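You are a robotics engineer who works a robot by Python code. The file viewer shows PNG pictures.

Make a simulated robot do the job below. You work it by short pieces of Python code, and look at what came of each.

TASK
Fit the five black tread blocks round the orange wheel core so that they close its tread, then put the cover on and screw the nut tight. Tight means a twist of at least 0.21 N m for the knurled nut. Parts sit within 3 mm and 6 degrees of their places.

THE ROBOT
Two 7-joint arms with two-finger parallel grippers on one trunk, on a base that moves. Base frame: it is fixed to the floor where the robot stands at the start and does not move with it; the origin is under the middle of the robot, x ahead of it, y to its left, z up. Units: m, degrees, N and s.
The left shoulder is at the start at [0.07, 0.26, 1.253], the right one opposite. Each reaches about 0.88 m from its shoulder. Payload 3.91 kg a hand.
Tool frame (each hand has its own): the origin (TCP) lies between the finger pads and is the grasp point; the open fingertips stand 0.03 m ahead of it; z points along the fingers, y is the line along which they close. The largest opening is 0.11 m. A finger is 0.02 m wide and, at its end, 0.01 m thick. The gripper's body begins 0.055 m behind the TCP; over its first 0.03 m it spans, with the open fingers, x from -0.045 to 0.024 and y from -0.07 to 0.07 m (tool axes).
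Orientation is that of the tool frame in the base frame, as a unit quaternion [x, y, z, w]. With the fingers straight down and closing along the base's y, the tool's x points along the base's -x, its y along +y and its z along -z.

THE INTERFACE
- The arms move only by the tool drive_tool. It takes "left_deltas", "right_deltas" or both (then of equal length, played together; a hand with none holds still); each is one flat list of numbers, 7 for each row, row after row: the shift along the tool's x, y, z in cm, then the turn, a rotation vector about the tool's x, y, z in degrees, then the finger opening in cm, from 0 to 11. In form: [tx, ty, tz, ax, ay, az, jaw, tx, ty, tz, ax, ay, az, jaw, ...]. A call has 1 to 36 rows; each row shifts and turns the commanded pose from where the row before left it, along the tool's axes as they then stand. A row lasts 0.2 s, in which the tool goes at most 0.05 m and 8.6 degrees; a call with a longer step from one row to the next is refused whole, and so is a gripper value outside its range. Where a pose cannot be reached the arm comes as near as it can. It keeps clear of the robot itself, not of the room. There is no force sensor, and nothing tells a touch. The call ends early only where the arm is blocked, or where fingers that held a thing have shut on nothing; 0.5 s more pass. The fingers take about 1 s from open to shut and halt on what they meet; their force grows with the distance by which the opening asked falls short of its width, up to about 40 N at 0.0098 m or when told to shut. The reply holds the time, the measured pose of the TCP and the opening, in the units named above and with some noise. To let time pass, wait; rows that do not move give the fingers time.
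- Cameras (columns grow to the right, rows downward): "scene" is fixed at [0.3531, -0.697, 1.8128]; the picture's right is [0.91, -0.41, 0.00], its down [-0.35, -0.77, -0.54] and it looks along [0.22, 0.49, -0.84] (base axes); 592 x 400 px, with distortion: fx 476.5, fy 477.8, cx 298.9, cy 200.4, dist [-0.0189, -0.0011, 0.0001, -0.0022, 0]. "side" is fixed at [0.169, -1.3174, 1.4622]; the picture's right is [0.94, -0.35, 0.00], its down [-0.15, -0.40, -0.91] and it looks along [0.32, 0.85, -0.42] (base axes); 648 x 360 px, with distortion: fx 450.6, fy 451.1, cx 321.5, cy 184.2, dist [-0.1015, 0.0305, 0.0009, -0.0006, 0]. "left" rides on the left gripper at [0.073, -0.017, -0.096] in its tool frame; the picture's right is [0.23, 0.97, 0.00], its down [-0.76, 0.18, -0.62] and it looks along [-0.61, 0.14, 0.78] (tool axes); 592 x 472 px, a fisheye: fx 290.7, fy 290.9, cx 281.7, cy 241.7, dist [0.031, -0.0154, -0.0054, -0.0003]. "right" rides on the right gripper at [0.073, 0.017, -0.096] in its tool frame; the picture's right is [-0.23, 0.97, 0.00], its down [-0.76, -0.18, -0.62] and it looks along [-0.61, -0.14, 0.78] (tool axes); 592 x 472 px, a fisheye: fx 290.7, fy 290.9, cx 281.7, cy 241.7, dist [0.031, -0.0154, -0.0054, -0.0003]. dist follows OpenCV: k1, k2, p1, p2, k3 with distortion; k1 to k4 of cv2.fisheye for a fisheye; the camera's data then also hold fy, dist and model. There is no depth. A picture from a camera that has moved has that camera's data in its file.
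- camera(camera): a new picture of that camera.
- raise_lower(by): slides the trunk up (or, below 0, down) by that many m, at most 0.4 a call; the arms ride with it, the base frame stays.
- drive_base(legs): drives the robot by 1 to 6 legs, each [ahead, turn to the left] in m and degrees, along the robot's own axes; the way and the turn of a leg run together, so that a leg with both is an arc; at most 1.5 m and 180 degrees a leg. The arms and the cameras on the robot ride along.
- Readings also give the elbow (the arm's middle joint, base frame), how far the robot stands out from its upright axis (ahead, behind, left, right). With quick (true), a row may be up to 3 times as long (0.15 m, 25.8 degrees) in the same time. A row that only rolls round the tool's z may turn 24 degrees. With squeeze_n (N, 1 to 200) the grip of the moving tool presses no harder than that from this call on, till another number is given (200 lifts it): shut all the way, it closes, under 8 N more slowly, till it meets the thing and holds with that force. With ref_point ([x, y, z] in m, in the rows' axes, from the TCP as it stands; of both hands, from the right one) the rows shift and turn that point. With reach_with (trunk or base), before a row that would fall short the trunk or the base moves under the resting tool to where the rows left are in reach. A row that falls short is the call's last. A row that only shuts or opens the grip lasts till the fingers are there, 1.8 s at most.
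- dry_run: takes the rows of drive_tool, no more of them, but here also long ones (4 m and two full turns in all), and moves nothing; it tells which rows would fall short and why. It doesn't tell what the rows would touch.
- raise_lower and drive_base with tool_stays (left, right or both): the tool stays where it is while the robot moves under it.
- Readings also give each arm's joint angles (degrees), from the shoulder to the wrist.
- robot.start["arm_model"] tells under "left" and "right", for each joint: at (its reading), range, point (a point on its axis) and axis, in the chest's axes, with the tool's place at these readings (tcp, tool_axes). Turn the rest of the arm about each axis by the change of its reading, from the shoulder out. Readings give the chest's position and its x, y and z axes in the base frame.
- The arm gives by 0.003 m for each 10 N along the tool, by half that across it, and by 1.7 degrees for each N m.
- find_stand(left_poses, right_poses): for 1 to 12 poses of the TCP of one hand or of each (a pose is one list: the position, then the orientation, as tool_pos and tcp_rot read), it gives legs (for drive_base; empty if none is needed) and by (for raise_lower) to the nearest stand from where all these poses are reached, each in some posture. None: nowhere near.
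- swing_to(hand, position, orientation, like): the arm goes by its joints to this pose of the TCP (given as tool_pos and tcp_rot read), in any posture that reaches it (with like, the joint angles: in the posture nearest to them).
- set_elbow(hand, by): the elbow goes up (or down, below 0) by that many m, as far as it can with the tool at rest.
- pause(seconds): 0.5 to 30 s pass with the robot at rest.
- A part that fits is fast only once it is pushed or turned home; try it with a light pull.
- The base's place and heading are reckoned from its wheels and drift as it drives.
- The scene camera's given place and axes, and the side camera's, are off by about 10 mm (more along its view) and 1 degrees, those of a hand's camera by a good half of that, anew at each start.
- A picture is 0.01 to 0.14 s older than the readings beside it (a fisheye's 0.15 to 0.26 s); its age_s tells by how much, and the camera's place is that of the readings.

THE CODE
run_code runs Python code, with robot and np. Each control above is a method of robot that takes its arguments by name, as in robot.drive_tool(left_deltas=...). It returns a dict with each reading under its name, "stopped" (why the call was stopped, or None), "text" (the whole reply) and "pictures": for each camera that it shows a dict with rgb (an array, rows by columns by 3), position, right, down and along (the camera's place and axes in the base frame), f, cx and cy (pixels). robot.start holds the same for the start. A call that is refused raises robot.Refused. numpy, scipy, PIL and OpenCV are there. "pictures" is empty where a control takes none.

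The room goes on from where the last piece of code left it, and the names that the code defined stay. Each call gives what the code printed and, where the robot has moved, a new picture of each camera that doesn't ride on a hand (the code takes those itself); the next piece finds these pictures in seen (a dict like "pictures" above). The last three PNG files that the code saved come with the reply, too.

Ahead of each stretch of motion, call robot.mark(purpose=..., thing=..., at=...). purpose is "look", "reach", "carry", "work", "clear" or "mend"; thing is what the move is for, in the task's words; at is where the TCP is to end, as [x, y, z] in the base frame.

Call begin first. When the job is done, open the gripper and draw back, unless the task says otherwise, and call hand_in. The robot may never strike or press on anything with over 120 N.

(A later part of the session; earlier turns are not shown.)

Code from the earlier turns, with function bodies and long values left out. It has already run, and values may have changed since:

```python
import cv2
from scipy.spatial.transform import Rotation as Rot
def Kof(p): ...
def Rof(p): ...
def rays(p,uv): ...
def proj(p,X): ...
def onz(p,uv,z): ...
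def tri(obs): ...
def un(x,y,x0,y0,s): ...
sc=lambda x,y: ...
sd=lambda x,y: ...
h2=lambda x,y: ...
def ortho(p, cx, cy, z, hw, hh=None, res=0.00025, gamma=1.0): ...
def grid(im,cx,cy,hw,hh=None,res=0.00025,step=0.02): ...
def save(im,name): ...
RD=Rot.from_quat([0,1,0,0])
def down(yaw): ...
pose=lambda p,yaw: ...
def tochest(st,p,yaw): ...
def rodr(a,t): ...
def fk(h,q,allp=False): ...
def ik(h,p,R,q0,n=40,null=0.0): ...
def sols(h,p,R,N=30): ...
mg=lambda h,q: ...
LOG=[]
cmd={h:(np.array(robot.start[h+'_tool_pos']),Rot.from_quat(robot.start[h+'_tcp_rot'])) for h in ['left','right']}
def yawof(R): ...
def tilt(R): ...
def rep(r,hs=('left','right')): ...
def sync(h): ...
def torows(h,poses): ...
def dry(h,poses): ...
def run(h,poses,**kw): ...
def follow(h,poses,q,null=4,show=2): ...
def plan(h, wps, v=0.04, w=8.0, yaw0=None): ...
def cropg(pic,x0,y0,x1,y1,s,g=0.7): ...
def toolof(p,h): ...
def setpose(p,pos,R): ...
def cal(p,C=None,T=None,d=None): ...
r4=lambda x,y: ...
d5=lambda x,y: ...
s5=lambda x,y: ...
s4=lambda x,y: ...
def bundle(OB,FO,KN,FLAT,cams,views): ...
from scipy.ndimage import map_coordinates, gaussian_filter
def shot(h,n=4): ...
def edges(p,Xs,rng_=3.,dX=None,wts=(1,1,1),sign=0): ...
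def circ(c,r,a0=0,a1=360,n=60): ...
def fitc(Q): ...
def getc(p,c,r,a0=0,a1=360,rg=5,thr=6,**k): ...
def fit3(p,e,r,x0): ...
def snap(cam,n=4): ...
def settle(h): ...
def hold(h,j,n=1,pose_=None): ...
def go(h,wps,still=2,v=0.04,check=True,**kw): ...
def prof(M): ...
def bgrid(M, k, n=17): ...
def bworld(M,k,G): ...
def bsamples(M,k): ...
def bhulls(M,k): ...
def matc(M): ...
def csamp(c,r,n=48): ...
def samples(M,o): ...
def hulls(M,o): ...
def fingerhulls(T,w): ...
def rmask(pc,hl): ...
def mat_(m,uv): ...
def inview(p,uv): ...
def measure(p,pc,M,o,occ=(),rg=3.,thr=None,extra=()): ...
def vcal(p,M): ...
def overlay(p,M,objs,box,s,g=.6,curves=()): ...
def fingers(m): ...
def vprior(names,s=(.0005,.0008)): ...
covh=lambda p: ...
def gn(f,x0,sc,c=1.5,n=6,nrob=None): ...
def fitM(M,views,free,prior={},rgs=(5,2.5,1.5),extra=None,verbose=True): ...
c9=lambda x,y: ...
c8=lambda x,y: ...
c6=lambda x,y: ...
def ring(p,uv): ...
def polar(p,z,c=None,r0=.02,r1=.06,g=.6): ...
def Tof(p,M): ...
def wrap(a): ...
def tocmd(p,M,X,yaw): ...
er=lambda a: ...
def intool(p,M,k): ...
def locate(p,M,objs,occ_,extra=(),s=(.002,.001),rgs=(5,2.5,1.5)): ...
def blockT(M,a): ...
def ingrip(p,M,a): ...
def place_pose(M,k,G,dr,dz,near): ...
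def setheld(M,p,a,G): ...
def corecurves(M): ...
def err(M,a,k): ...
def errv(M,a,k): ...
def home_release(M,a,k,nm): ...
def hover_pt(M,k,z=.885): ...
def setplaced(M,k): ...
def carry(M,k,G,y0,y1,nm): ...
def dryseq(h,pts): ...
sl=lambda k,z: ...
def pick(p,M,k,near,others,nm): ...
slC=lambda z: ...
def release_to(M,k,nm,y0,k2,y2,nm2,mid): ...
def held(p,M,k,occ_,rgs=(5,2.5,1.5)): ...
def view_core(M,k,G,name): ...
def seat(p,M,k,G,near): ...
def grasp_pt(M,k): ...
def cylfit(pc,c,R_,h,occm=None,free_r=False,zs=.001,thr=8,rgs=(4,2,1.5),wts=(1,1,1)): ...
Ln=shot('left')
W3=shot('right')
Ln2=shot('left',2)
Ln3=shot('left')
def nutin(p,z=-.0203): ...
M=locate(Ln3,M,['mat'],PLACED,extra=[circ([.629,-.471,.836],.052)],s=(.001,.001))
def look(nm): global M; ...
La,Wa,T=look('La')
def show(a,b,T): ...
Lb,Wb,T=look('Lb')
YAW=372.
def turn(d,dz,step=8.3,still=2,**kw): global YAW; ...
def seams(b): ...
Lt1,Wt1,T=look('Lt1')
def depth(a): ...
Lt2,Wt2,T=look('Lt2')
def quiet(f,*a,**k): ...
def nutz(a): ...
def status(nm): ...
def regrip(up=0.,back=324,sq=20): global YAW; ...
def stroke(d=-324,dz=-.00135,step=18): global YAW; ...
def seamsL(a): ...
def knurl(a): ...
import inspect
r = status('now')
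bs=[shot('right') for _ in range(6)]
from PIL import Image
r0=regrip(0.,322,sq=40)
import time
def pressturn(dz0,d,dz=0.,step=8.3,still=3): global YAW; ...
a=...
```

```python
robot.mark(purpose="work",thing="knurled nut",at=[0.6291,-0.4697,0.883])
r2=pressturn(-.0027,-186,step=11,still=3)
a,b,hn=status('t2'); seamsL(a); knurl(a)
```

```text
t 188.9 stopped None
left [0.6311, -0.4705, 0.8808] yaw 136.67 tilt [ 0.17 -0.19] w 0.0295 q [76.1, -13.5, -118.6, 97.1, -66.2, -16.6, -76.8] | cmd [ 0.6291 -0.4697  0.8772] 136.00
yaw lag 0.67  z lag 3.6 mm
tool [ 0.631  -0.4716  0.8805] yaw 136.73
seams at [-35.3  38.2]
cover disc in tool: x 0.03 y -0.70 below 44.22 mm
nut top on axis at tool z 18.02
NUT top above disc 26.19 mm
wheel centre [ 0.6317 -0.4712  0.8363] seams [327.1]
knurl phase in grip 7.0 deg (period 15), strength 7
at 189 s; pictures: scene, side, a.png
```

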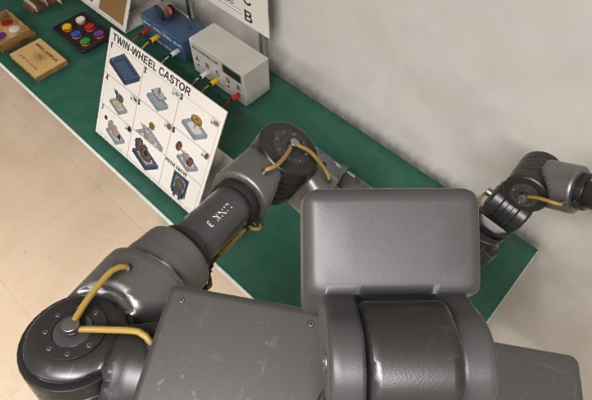

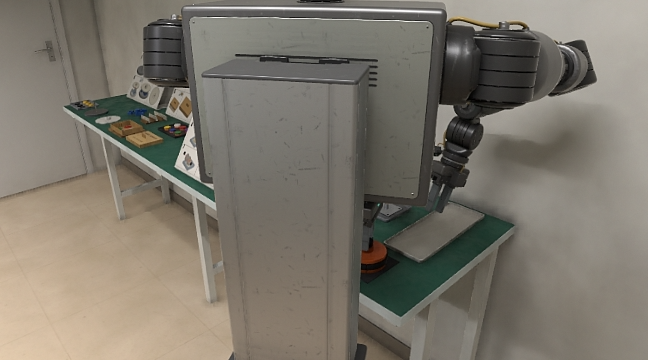

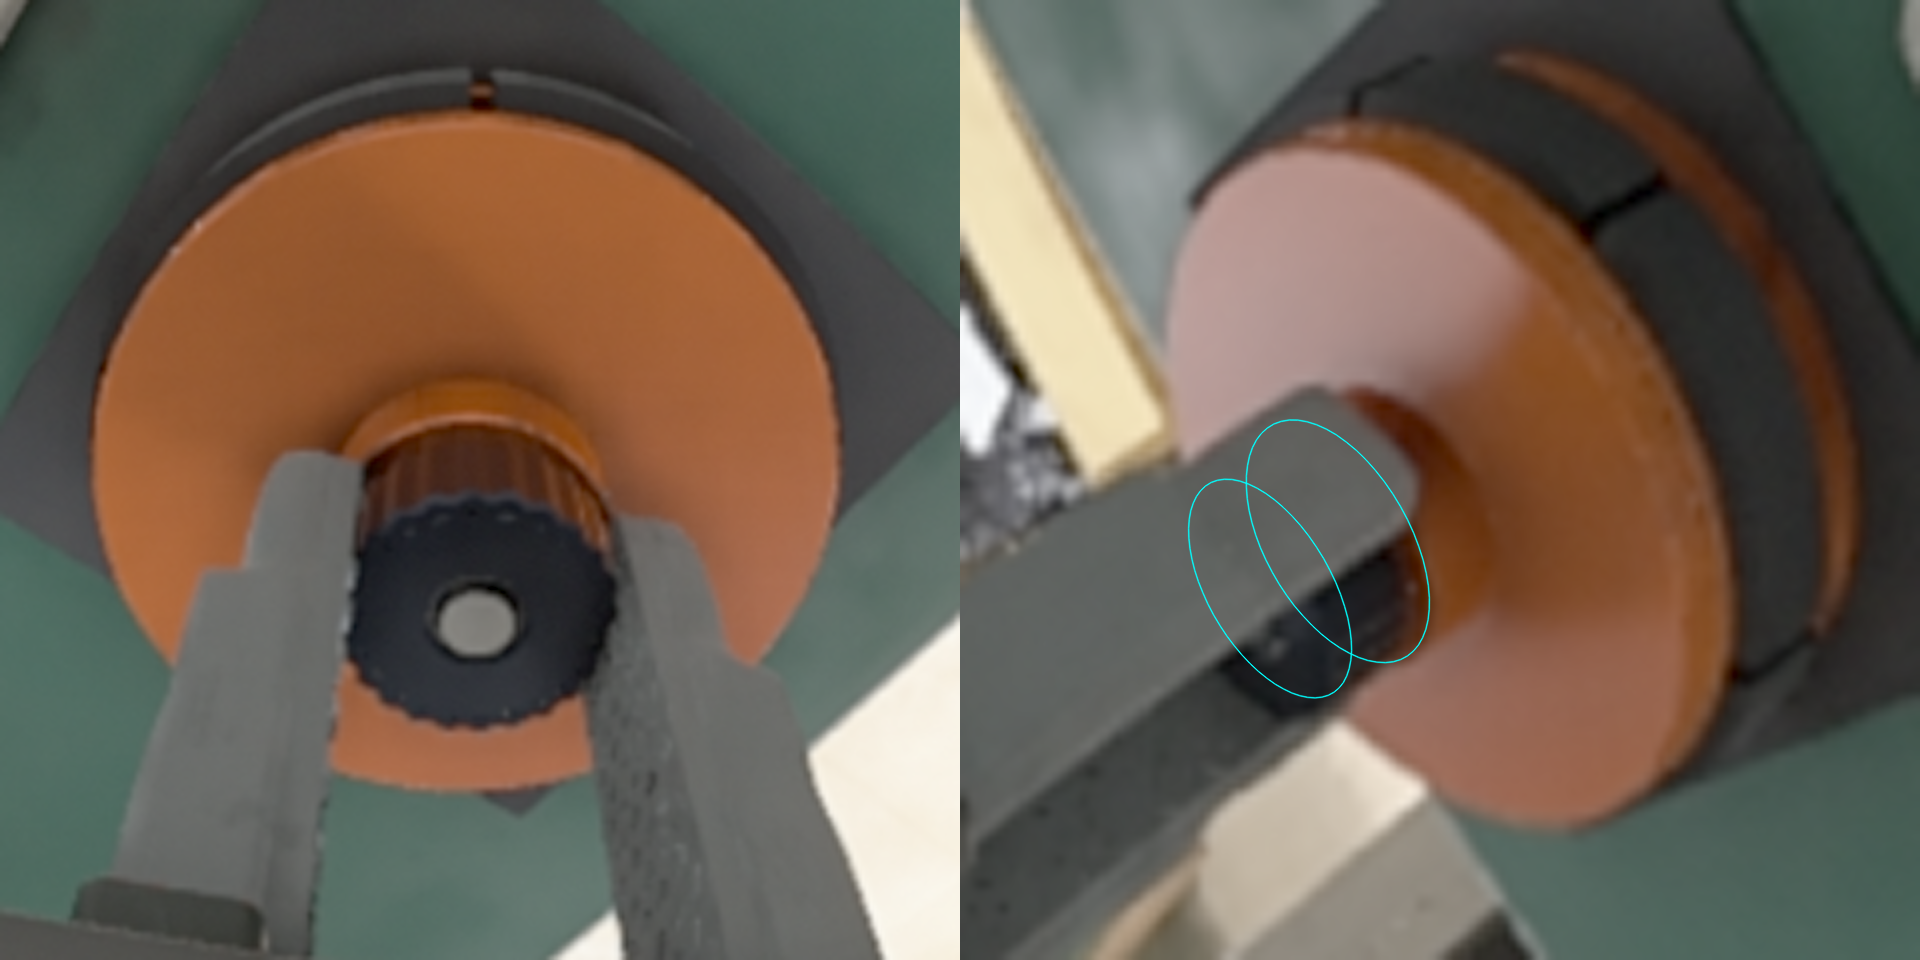

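```python
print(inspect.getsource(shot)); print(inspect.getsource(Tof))
for i in range(3): a=shot('left')
rr=[robot.camera(camera='left') for _ in range(12)]
print(rr[0]['text'][:900])
if 'left_tcp_rot' in rr[0]:
    print([round(yawof(Rot.from_quat(x['left_tcp_rot'])),2) for x in rr])
print(type(M), list(M.keys())[-60:] if isinstance(M,dict) else '')
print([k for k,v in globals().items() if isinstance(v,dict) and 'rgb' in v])
```

```text
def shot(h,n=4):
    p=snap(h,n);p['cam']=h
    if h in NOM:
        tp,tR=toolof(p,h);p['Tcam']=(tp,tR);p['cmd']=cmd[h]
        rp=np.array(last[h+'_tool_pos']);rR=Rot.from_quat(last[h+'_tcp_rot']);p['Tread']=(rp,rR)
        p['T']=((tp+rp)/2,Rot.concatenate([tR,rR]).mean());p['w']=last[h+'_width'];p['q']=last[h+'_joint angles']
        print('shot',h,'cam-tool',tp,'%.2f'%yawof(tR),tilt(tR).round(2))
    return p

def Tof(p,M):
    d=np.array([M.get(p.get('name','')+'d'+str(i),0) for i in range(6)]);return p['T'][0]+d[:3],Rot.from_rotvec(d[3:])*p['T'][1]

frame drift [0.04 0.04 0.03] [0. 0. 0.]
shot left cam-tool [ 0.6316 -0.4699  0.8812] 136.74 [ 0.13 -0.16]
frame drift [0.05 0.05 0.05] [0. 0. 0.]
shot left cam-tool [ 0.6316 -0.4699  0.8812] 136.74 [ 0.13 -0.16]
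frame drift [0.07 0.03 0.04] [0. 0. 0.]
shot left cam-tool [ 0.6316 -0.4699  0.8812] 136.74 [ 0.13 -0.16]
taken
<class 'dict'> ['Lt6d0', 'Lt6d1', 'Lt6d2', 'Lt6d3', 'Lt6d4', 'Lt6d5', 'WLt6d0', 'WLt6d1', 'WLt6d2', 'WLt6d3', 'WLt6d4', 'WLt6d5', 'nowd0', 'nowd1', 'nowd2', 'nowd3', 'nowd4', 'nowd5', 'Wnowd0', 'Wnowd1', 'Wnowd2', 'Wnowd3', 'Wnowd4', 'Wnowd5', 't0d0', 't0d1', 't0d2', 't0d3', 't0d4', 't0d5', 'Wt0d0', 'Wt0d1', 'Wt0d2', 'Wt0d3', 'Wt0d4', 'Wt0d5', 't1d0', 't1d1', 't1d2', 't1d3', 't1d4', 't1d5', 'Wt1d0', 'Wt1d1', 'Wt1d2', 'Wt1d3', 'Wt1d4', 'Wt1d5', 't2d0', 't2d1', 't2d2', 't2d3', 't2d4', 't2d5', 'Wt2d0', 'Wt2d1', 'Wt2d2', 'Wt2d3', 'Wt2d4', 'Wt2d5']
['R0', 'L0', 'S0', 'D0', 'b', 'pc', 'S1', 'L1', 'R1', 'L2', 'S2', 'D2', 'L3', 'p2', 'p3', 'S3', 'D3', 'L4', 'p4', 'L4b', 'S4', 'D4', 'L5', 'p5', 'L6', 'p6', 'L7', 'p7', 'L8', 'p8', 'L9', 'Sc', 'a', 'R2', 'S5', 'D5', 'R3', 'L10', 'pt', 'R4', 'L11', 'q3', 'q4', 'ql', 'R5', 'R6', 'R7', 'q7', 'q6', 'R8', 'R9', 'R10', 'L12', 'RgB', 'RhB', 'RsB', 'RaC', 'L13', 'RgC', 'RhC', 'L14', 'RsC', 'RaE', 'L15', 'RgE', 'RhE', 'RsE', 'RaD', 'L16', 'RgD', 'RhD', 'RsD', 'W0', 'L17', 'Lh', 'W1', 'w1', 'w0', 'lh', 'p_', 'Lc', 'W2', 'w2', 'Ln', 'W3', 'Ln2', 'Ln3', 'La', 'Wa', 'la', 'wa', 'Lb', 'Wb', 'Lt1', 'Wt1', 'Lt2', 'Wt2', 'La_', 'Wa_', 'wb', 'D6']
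at 189 s; pictures: none, as the robot has not moved
```

```python
for k in ['L10','L11','L17','Lh','Lc','Ln','Ln2','Ln3','La','Lb','Lt1','Lt2','La_','a']:
    p=globals()[k]
    if 'Tcam' in p:
        c=yawof(p['cmd'][1]);print(k,p.get('name'),'cmd %.1f'%c,'lag cam %.2f read %.2f'%(wrap(yawof(p['Tcam'][1])-c),wrap(yawof(p['Tread'][1])-c)),'z lag %.1f %.1f'%((p['Tcam'][0][2]-p['cmd'][0][2])*1e3,(p['Tread'][0][2]-p['cmd'][0][2])*1e3))
p=r[0];c=yawof(p['cmd'][1]);print('now',wrap(yawof(p['Tcam'][1])-c),wrap(yawof(p['Tread'][1])-c),(p['Tcam'][0][2]-p['cmd'][0][2])*1e3)
def knurl2(a,z):
    pt=cal(a,T=(np.zeros(3),RD));x=quiet(cylfit,pt,[0,0,z],.0156,.0125,rmask(pt,fingerhulls((np.zeros(3),RD),a['w'])),zs=.0005)
    an=np.arange(125,235,.5);uv=proj(pt,np.c_[x[0]+.0156*np.cos(np.radians(an)),x[1]+.0156*np.sin(np.radians(an)),np.full(len(an),x[2])]);I=map_coordinates(a['rgb'][...,0].astype(float)-a['rgb'][...,2],[uv[:,1],uv[:,0]],order=3);I-=gaussian_filter(I,16)
    c=(I*np.hanning(len(I))*np.exp(1j*24*np.radians(an))).sum()
    an=np.arange(-45,50,.5);uv=proj(pt,np.c_[x[0]+.0156*np.cos(np.radians(an)),x[1]+.0156*np.sin(np.radians(an)),np.full(len(an),x[2])]);I=map_coordinates(a['rgb'][...,0].astype(float),[uv[:,1],uv[:,0]],order=3);I-=gaussian_filter(I,16)
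    c2=(I*np.hanning(len(I))*np.exp(1j*24*np.radians(an))).sum()
    print(x,'knurl %.1f (%.0f) %.1f (%.0f)'%(np.degrees(np.angle(c))/24,abs(c),np.degrees(np.angle(c2))/24,abs(c2)))
knurl2(a,-.018)
```

```text
L10 L10 cmd -135.8 lag cam -0.02 read 0.05 z lag -0.2 0.8
L11 None cmd -135.8 lag cam -0.04 read 0.05 z lag -0.3 0.9
L17 None cmd -135.8 lag cam -0.04 read 0.05 z lag -0.2 1.0
Lh Lh cmd -60.0 lag cam -0.17 read -0.16 z lag -0.5 -0.5
Lc Lc cmd -60.0 lag cam -0.19 read -0.16 z lag 3.7 3.2
Ln Ln cmd -0.0 lag cam 0.12 read -0.00 z lag -0.6 -1.2
Ln2 None cmd -0.0 lag cam 0.11 read -0.00 z lag -0.3 -0.1
Ln3 Ln3 cmd -0.0 lag cam 0.03 read -0.00 z lag 0.3 -0.7
La La cmd 12.0 lag cam -0.11 read 0.05 z lag 2.4 1.9
Lb Lb cmd 12.0 lag cam -0.17 read -0.07 z lag 3.2 2.7
Lt1 Lt1 cmd -112.0 lag cam 0.22 read 0.30 z lag 3.4 3.7
Lt2 Lt2 cmd 50.0 lag cam 0.20 read 0.31 z lag 2.6 2.7
La_ Lt6 cmd 50.0 lag cam 0.60 read 0.67 z lag 2.9 1.0
a None cmd 136.0 lag cam 0.74 read 0.67 z lag 4.1 3.6
now 0.6011168550190575 0.67073119045196 2.8628907692802574
[ 0.0003  0.     -0.0175  0.0161  0.0123] knurl -6.8 (236) 6.6 (559)
at 189 s; pictures: none, as the robot has not moved
```

```python
r3=pressturn(0,-25,step=8.4,still=3)
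a,b,hn=status('t3'); seamsL(a); knurl2(a,-.018)
c=yawof(a['cmd'][1]);print('cam lag',wrap(yawof(a['Tcam'][1])-c),(a['Tcam'][0]-a['cmd'][0])*1e3)
```

```text
t 190.2 stopped None
left [0.6293, -0.4702, 0.8806] yaw 111.86 tilt [-0.03 -0.25] w 0.0295 q [75.8, -13.2, -118.2, 97.1, -66.6, -16.7, -102.0] | cmd [ 0.6291 -0.4697  0.8772] 111.00
yaw lag 0.86  z lag 3.4 mm
tool [ 0.6296 -0.4717  0.8803] yaw 111.86
seams at [17.  64.6]
cover disc in tool: x 0.07 y -0.69 below 44.13 mm
nut top on axis at tool z 17.92
NUT top above disc 26.21 mm
wheel centre [ 0.6302 -0.4717  0.8363] seams [276.  305.3]
[ 0.0008  0.0003 -0.0178  0.0158  0.0144] knurl -6.1 (135) 6.3 (722)
cam lag 0.8358435792555667 [1.014  1.6639 4.109 ]
at 190 s; pictures: scene, side, a.png
```

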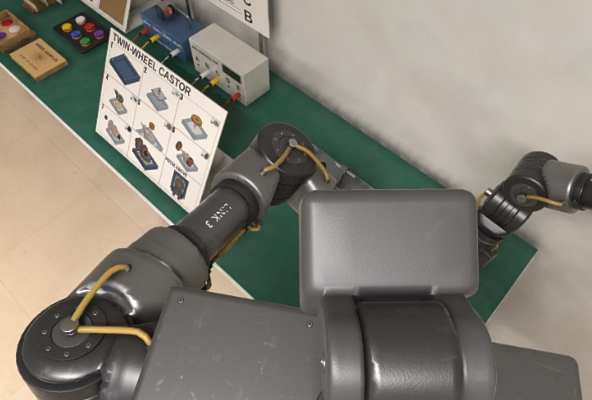

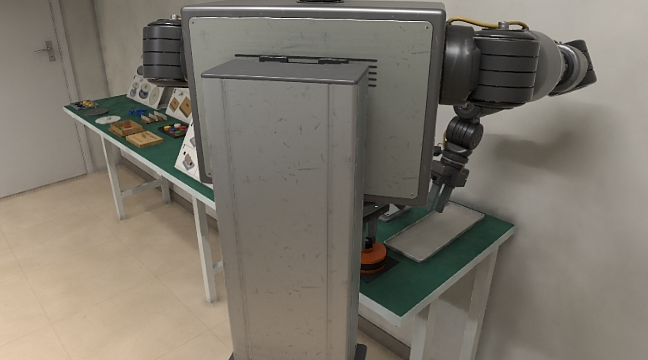

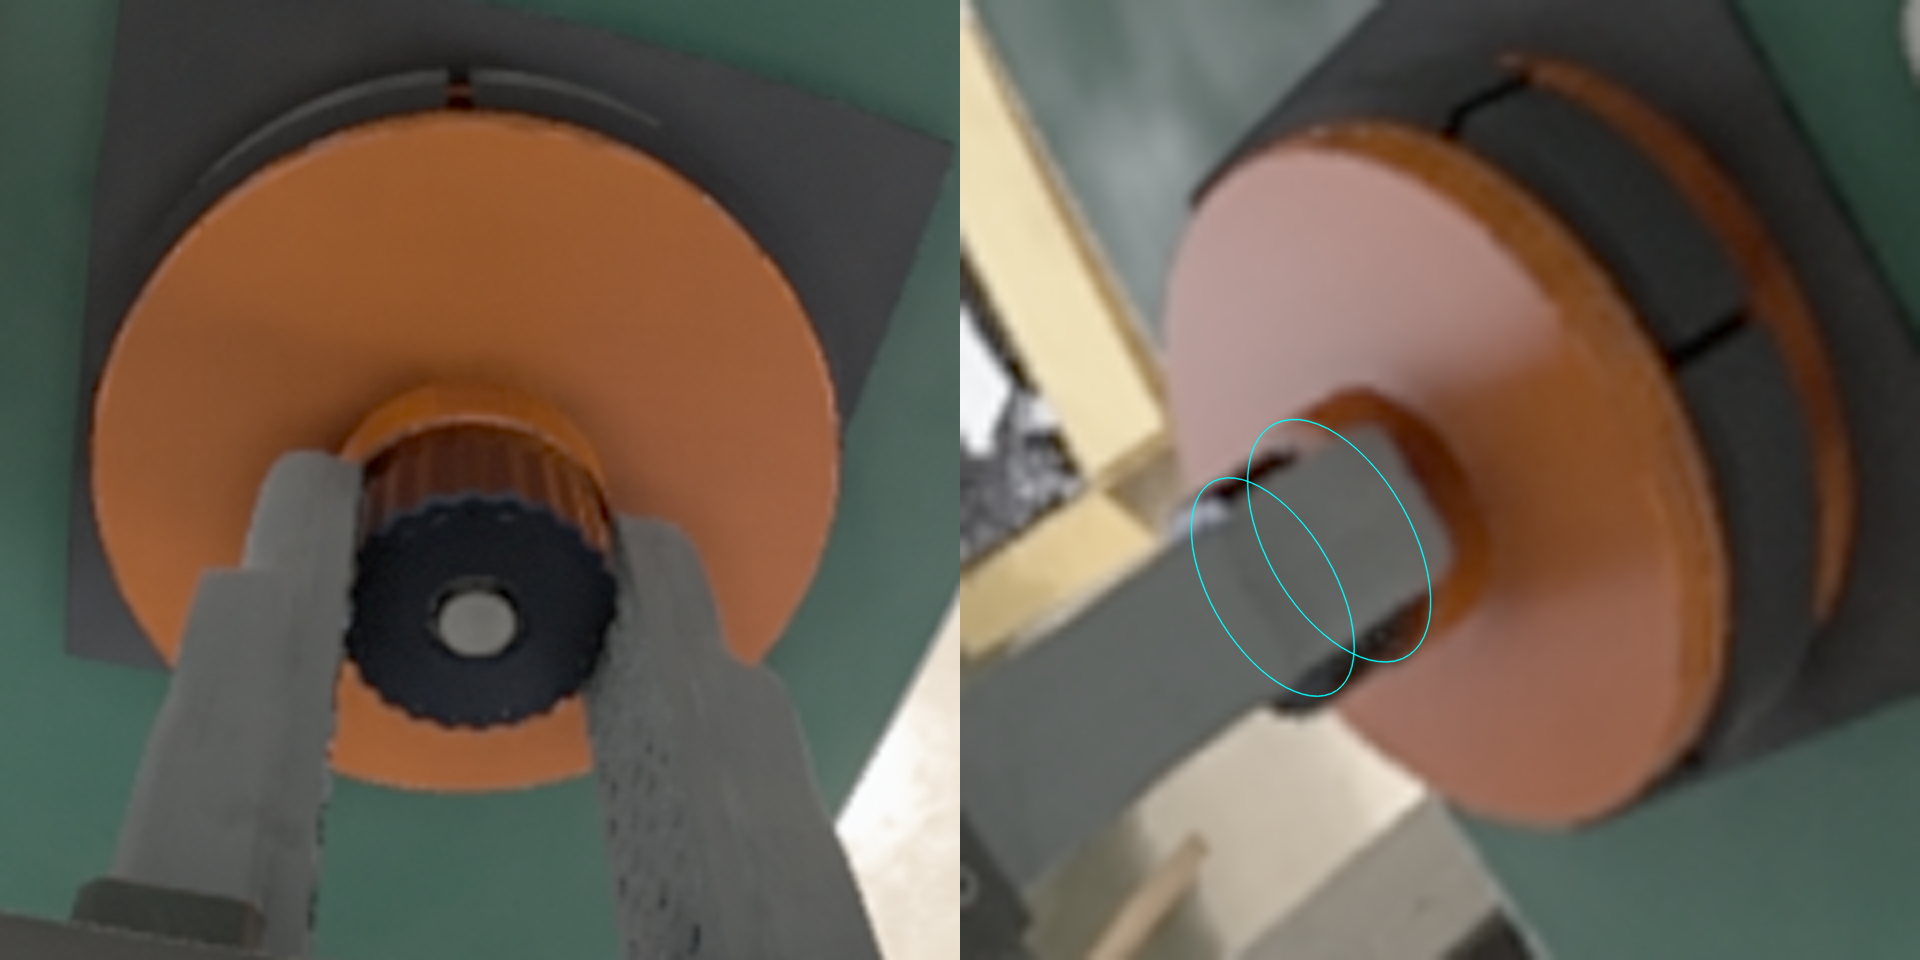

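```python
a3=a
time.sleep(1.5)
a,b,hn=status('t4'); seamsL(a); knurl2(a,-.018)
c=yawof(a['cmd'][1]);print('cam lag',wrap(yawof(a['Tcam'][1])-c),(a['Tcam'][0]-a['cmd'][0])*1e3)
p2=np.mean([x['pictures']['left']['rgb'].astype(float) for x in rr],0)
pt=cal(a,T=(np.zeros(3),RD));u=proj(pt,np.array([[0,0,-.02]]))[0].astype(int);print(u)
ims=[cropg({'rgb':x},u[0]-45,u[1]-140,u[0]+45,u[1]+40,6,.6) for x in (p2,a3['rgb'],a['rgb'])]
Image.fromarray(np.hstack(ims)).save('z.png')
```

```text
tool [ 0.6296 -0.4717  0.8803] yaw 111.86
seams at [17.1 64.8]
cover disc in tool: x 0.06 y -0.69 below 44.13 mm
nut top on axis at tool z 17.73
NUT top above disc 26.40 mm
wheel centre [ 0.6302 -0.4717  0.8363] seams [276.  305.3]
[ 0.0005  0.0004 -0.0176  0.016   0.0142] knurl -5.6 (206) 5.6 (579)
cam lag 0.8358435792555667 [1.014  1.6639 4.109 ]
[288 210]
at 190 s; pictures: a.png, z.png
```

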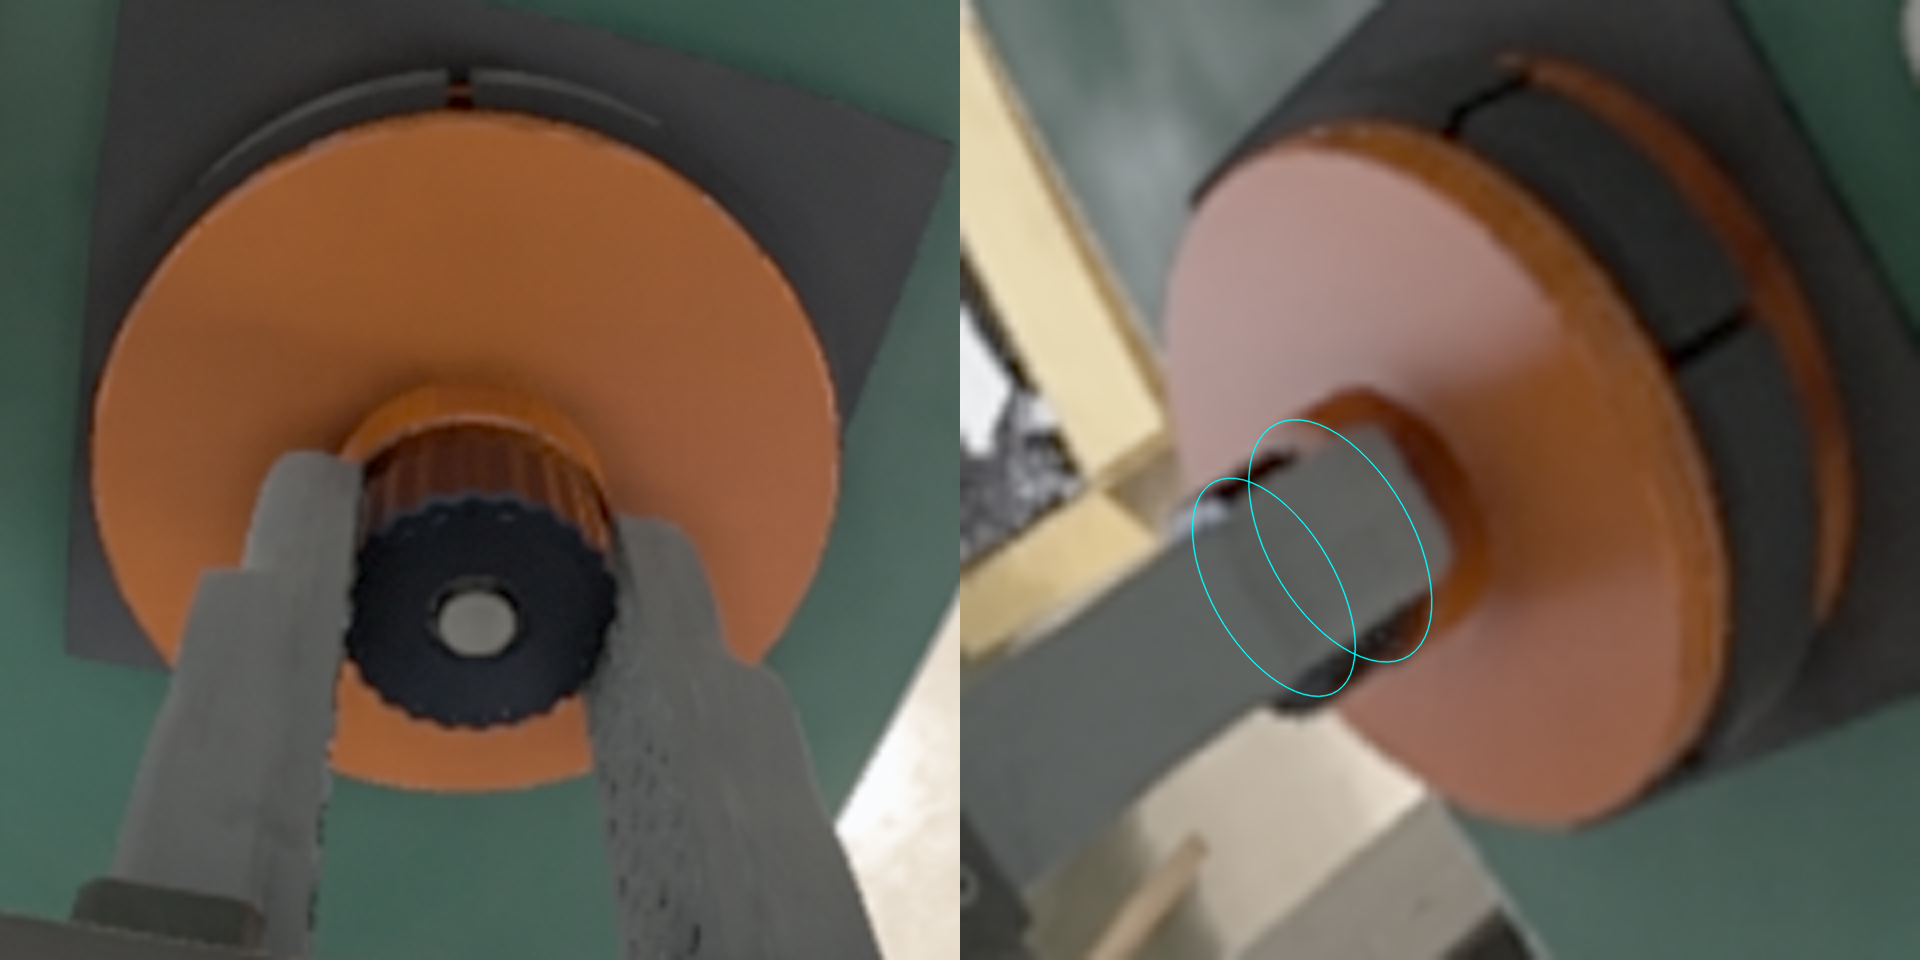

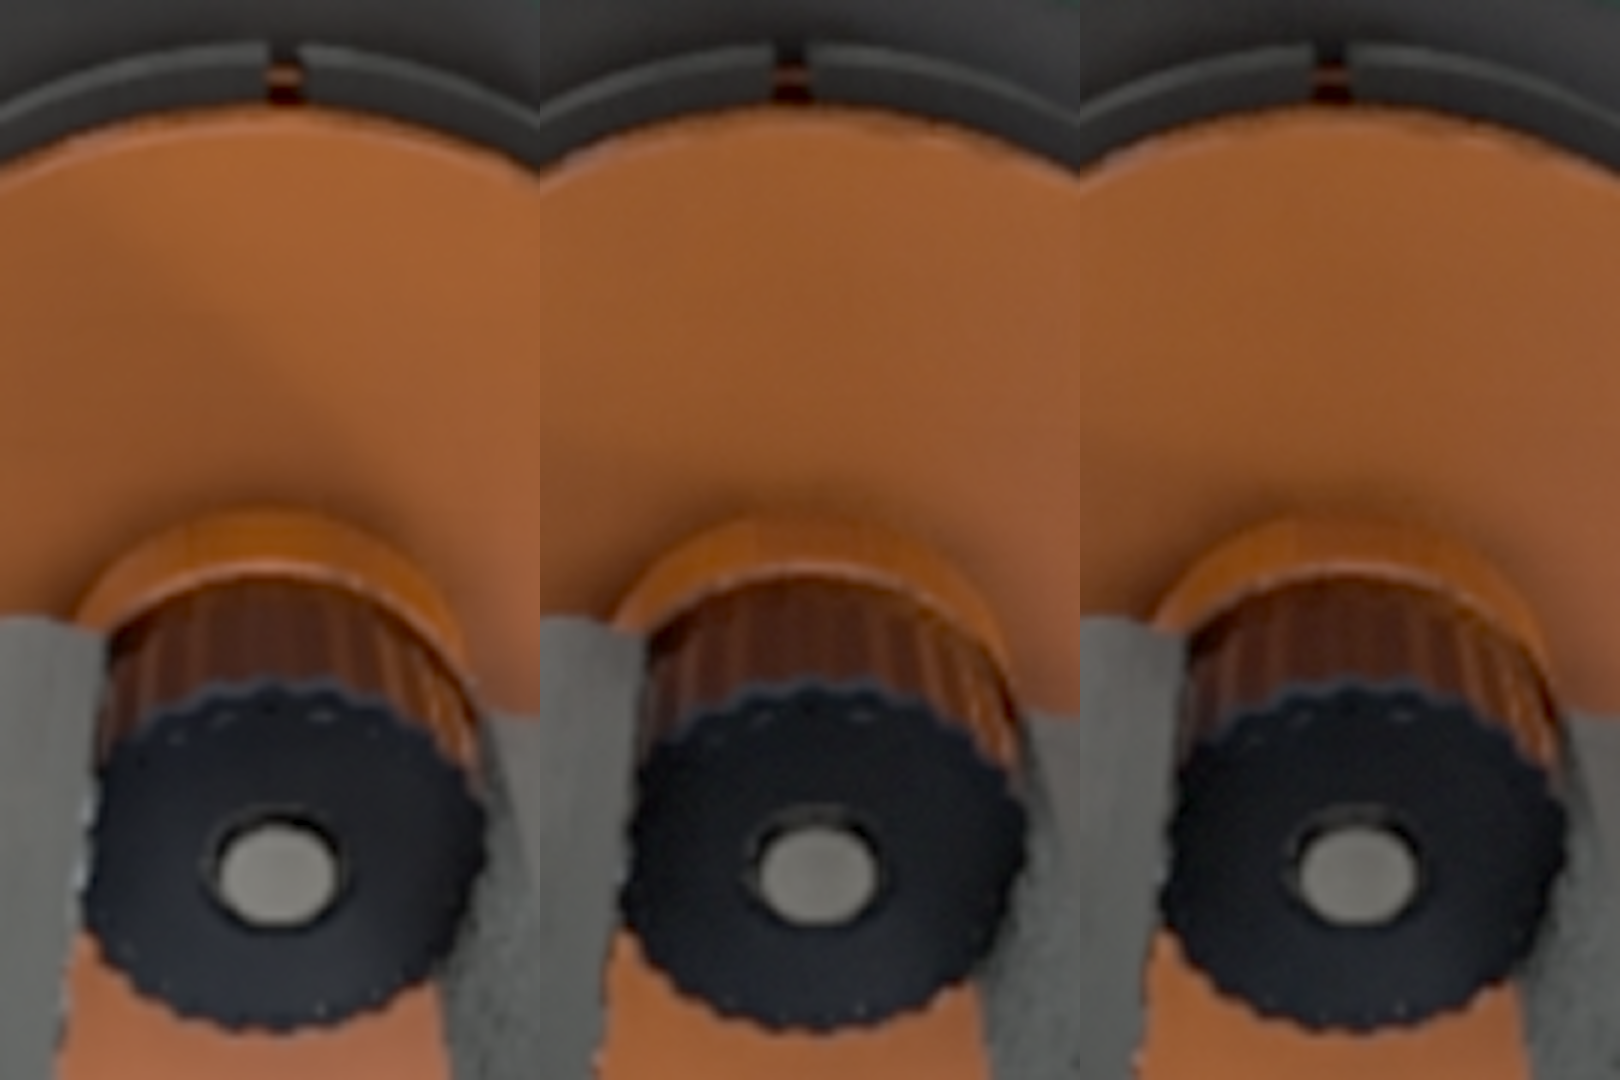

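```python
from scipy.ndimage import map_coordinates
def ortho(p,c,half=.03,n=600,g=.6,rgb=None):
    pc=vcal(p,M);o=pc['position'];d=np.array(c)-o;L=np.linalg.norm(d);d/=L
    rt=np.cross(d,[0,0,1]);rt/=np.linalg.norm(rt);dn=np.cross(d,rt)
    s=np.linspace(-half,half,n);U,V=np.meshgrid(s,s)
    X=np.array(c)+U.reshape(-1,1)*rt+V.reshape(-1,1)*dn;uv=proj(pc,X)
    src=np.asarray(p['rgb'] if rgb is None else rgb,float)
    im=np.stack([map_coordinates(src[...,k],[uv[:,1],uv[:,0]],order=3) for k in range(3)],-1).reshape(n,n,3)
    print(p.get('name'),'elev %.1f dist %.3f'%(np.degrees(np.arcsin(-d[2])),L))
    return (255*(np.clip(im,0,255)/255)**g).astype(np.uint8)
avg=np.mean([x['rgb'].astype(float) for x in bs],0)
c=[.629,-.4712,.86]
ims=[ortho(W3,c),ortho(Wa,c),ortho(Wb,c),ortho(Wt1,c),ortho(Wt2,c),ortho(r[1],c,rgb=avg)]
Image.fromarray(np.vstack([np.hstack(ims[:3]),np.hstack(ims[3:])])).save('z.png')
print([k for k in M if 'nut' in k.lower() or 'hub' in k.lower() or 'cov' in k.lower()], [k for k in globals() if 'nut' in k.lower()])
```

```text
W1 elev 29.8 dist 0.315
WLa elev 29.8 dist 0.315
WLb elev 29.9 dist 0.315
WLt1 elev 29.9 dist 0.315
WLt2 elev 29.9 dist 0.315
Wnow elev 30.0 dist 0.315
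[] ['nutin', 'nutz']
at 190 s; pictures: z.png
```

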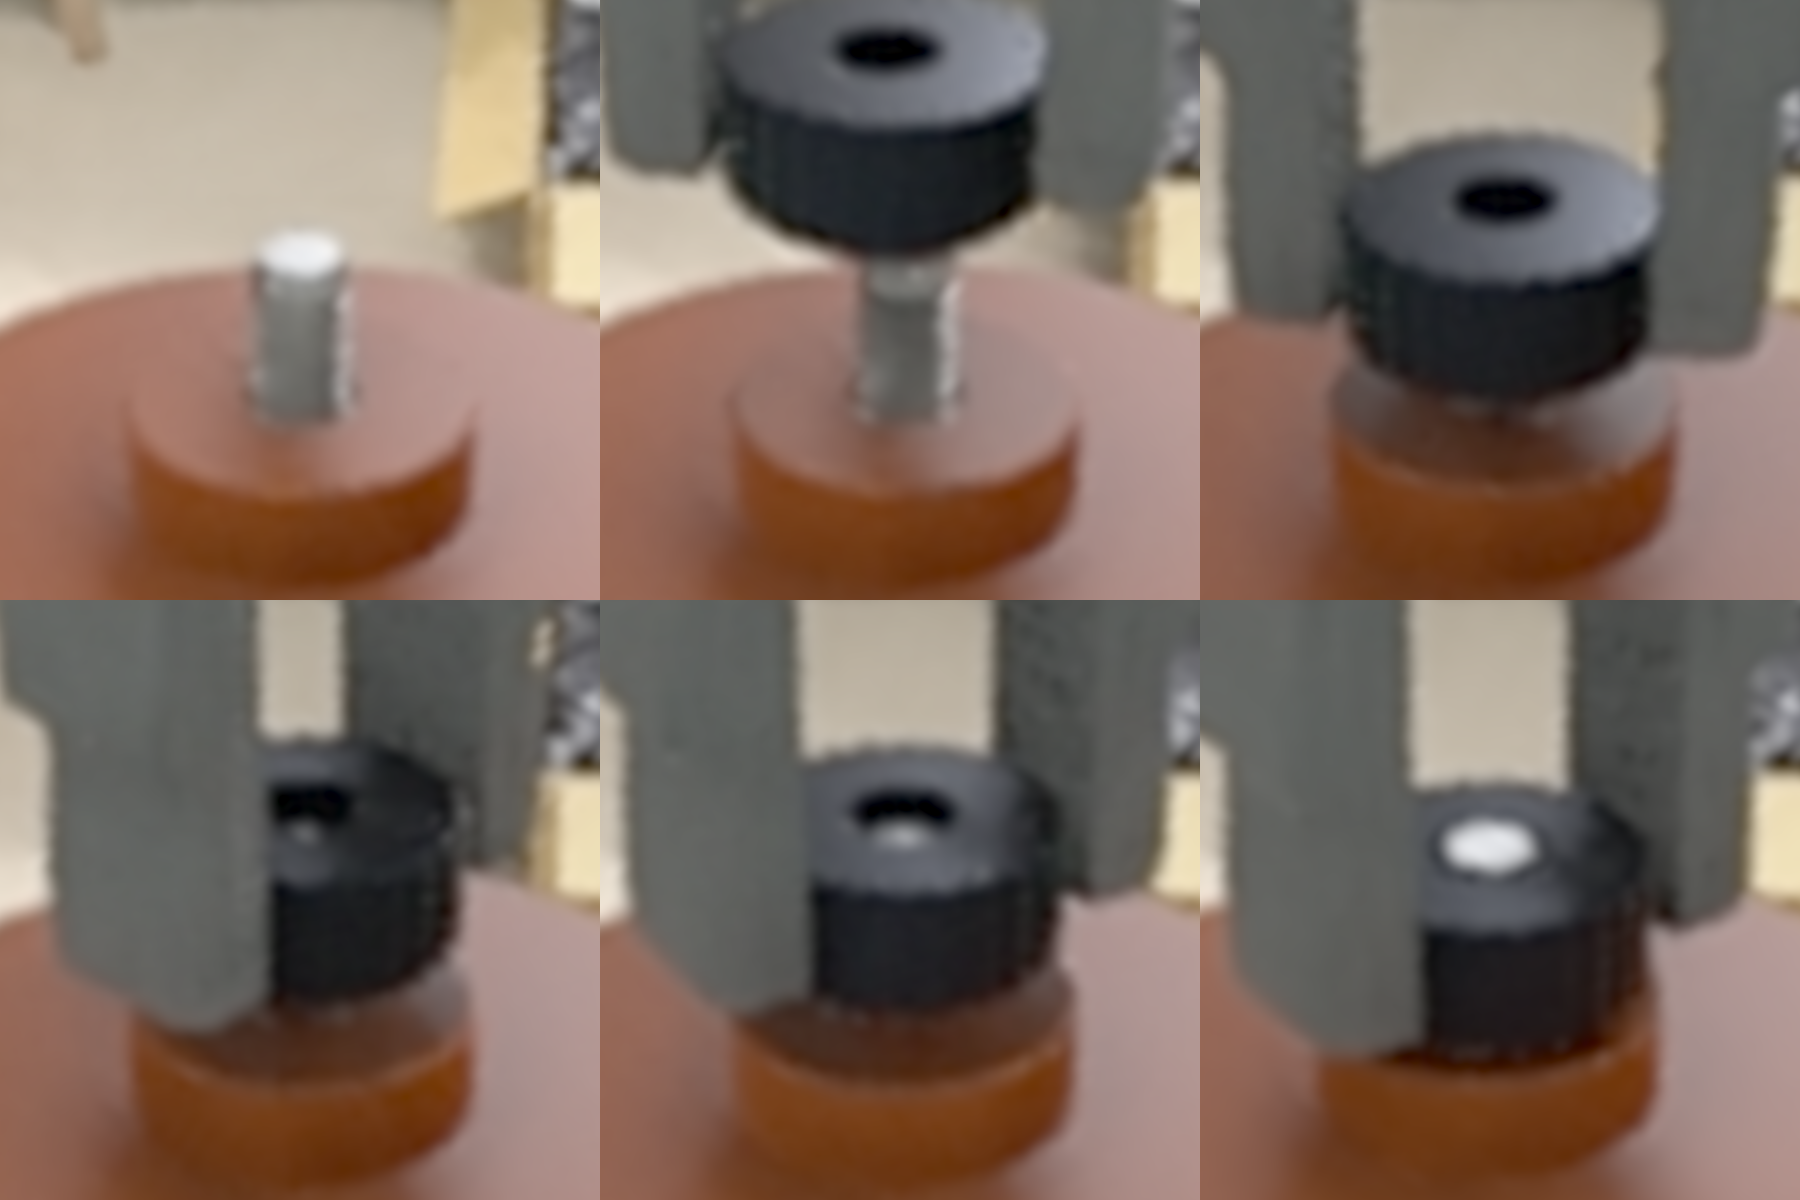

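```python
cs=[(W3,[.629,-.4708,.852],None),(Wb,[.629,-.4708,.852],None),(Wt2,[.629,-.4708,.852],None),(r[1],[.6275,-.4722,.852],avg)]
ims=[ortho(p,c_,half=.022,n=880,g=.55,rgb=g_) for p,c_,g_ in cs]
for im in ims:
    pr=im[:,420:480].astype(float).mean(1)
    for k,col in enumerate([(255,0,0),(0,255,0),(0,80,255)]):
        cv2.polylines(im,[np.c_[pr[:,k]+600,np.arange(880)].astype(np.int32)],False,col,1)
    for y in range(0,880,20): cv2.line(im,(0,y),(20 if y%100 else 50,y),(255,255,255),1)
Image.fromarray(np.vstack([np.hstack(ims[:2]),np.hstack(ims[2:])])).save('z.png')
```

```text
W1 elev 31.1 dist 0.319
WLb elev 31.2 dist 0.319
WLt2 elev 31.2 dist 0.319
Wnow elev 31.0 dist 0.321
at 190 s; pictures: z.png
```

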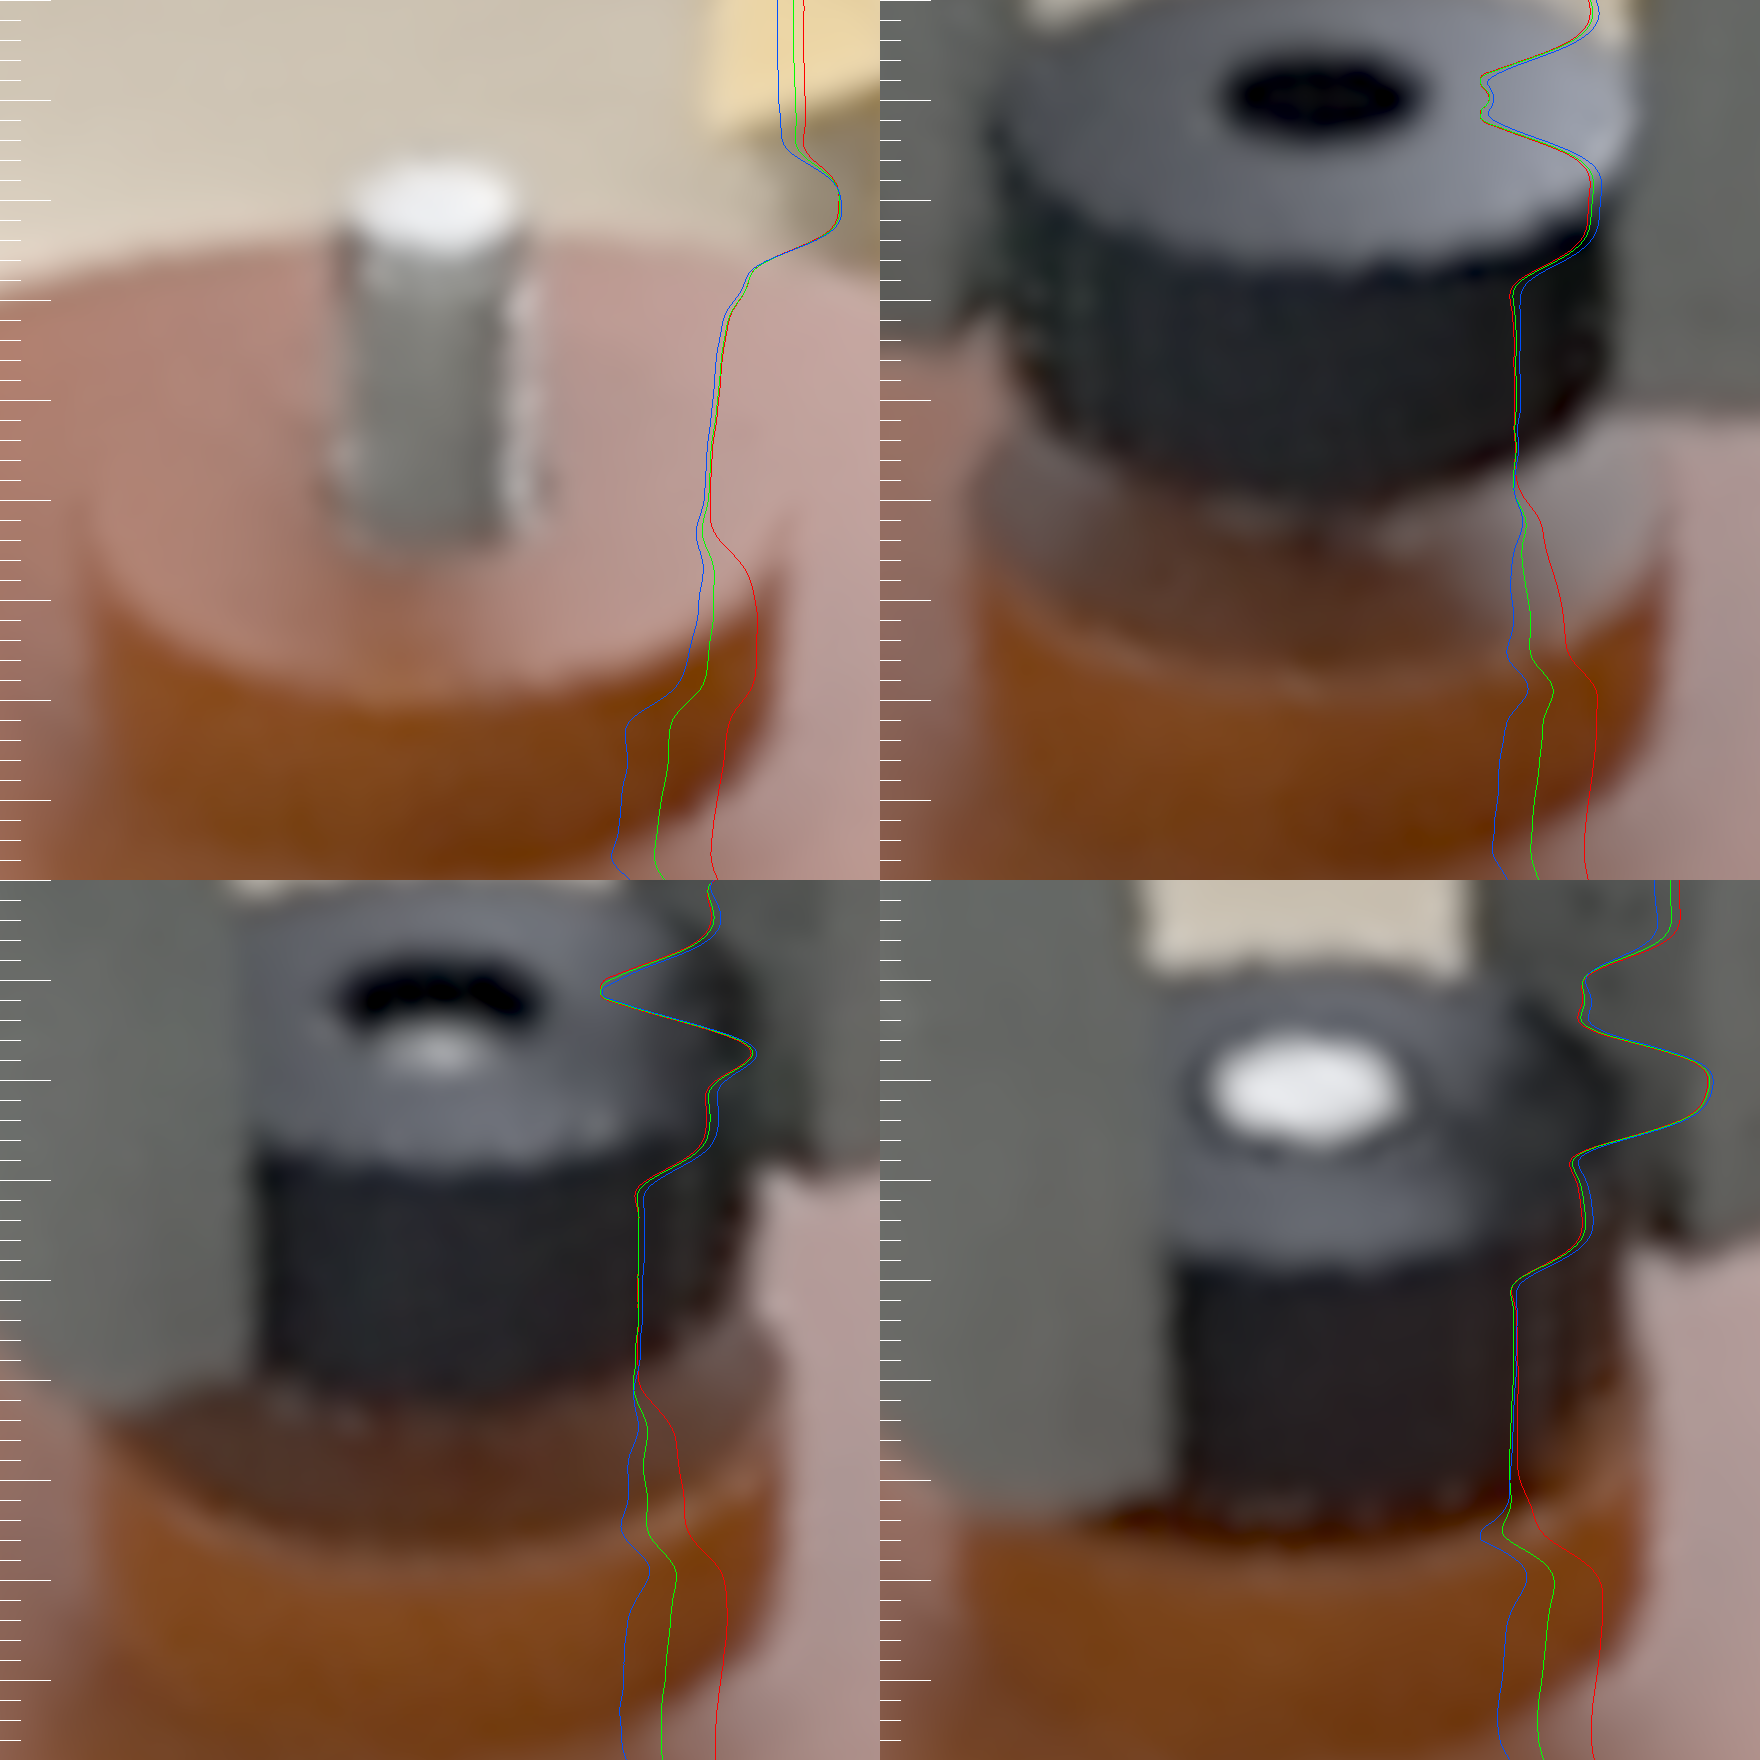

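```python
for k in ('Ln','Ln2','Ln3','La','Lb'):
    p=globals()[k];print(k,p['T'][0],Tof(p,M)[0],p['w'],p['cmd'][0])
    try: nutz(p)
    except Exception as e: print(e)
for L in LOG[-22:-14]: print(L['time'],L['left_tool_pos'],L['left_width'])
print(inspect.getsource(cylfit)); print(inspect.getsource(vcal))
print({k:v for k,v in M.items() if not (k[-2]=='d' and k[-1].isdigit())})
Image.fromarray(np.hstack([cropg(p,190,60,390,300,3,.7) for p in (Ln,Ln2,Ln3)])).save('z.png')
```

```text
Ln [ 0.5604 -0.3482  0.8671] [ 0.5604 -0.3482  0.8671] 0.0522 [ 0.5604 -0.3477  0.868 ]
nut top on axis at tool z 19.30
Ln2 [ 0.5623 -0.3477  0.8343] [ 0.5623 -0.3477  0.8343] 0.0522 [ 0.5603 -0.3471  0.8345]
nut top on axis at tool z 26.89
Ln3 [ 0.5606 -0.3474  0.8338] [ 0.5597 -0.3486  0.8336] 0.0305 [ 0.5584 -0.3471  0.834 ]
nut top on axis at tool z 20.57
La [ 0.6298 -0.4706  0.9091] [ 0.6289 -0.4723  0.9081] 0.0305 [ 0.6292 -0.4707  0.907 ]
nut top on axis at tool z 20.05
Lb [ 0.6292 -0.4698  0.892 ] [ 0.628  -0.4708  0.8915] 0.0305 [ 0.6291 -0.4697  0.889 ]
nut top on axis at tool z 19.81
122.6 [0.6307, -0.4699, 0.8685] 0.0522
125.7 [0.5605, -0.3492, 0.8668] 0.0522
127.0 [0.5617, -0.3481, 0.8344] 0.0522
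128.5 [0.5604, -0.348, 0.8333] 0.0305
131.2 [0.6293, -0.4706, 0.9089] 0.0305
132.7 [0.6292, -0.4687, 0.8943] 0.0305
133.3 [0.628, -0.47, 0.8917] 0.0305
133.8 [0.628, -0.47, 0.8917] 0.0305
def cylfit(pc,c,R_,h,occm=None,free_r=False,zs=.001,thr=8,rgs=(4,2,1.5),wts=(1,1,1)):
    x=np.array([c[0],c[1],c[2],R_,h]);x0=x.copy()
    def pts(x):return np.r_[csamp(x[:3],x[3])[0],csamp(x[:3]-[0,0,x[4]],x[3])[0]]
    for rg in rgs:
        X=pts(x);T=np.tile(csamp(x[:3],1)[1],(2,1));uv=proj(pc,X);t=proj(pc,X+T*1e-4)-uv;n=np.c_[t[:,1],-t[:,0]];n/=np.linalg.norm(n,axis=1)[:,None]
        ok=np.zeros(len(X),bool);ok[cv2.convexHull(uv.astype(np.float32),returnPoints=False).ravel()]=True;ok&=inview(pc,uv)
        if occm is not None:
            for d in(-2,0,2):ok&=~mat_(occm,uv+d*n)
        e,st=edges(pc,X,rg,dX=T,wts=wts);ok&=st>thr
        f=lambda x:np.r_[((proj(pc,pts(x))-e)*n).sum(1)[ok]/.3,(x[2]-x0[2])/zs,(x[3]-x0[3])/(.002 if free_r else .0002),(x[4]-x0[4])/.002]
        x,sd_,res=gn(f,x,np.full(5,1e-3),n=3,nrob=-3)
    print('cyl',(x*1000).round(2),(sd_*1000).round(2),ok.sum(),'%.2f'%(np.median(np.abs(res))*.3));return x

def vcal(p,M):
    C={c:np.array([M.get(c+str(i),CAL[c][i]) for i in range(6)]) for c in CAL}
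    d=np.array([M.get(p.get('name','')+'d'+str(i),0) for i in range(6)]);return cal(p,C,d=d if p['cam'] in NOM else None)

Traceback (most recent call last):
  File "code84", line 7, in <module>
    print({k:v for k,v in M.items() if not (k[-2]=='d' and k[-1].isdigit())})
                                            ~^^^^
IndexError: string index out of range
at 190 s; pictures: none, as the robot has not moved
```

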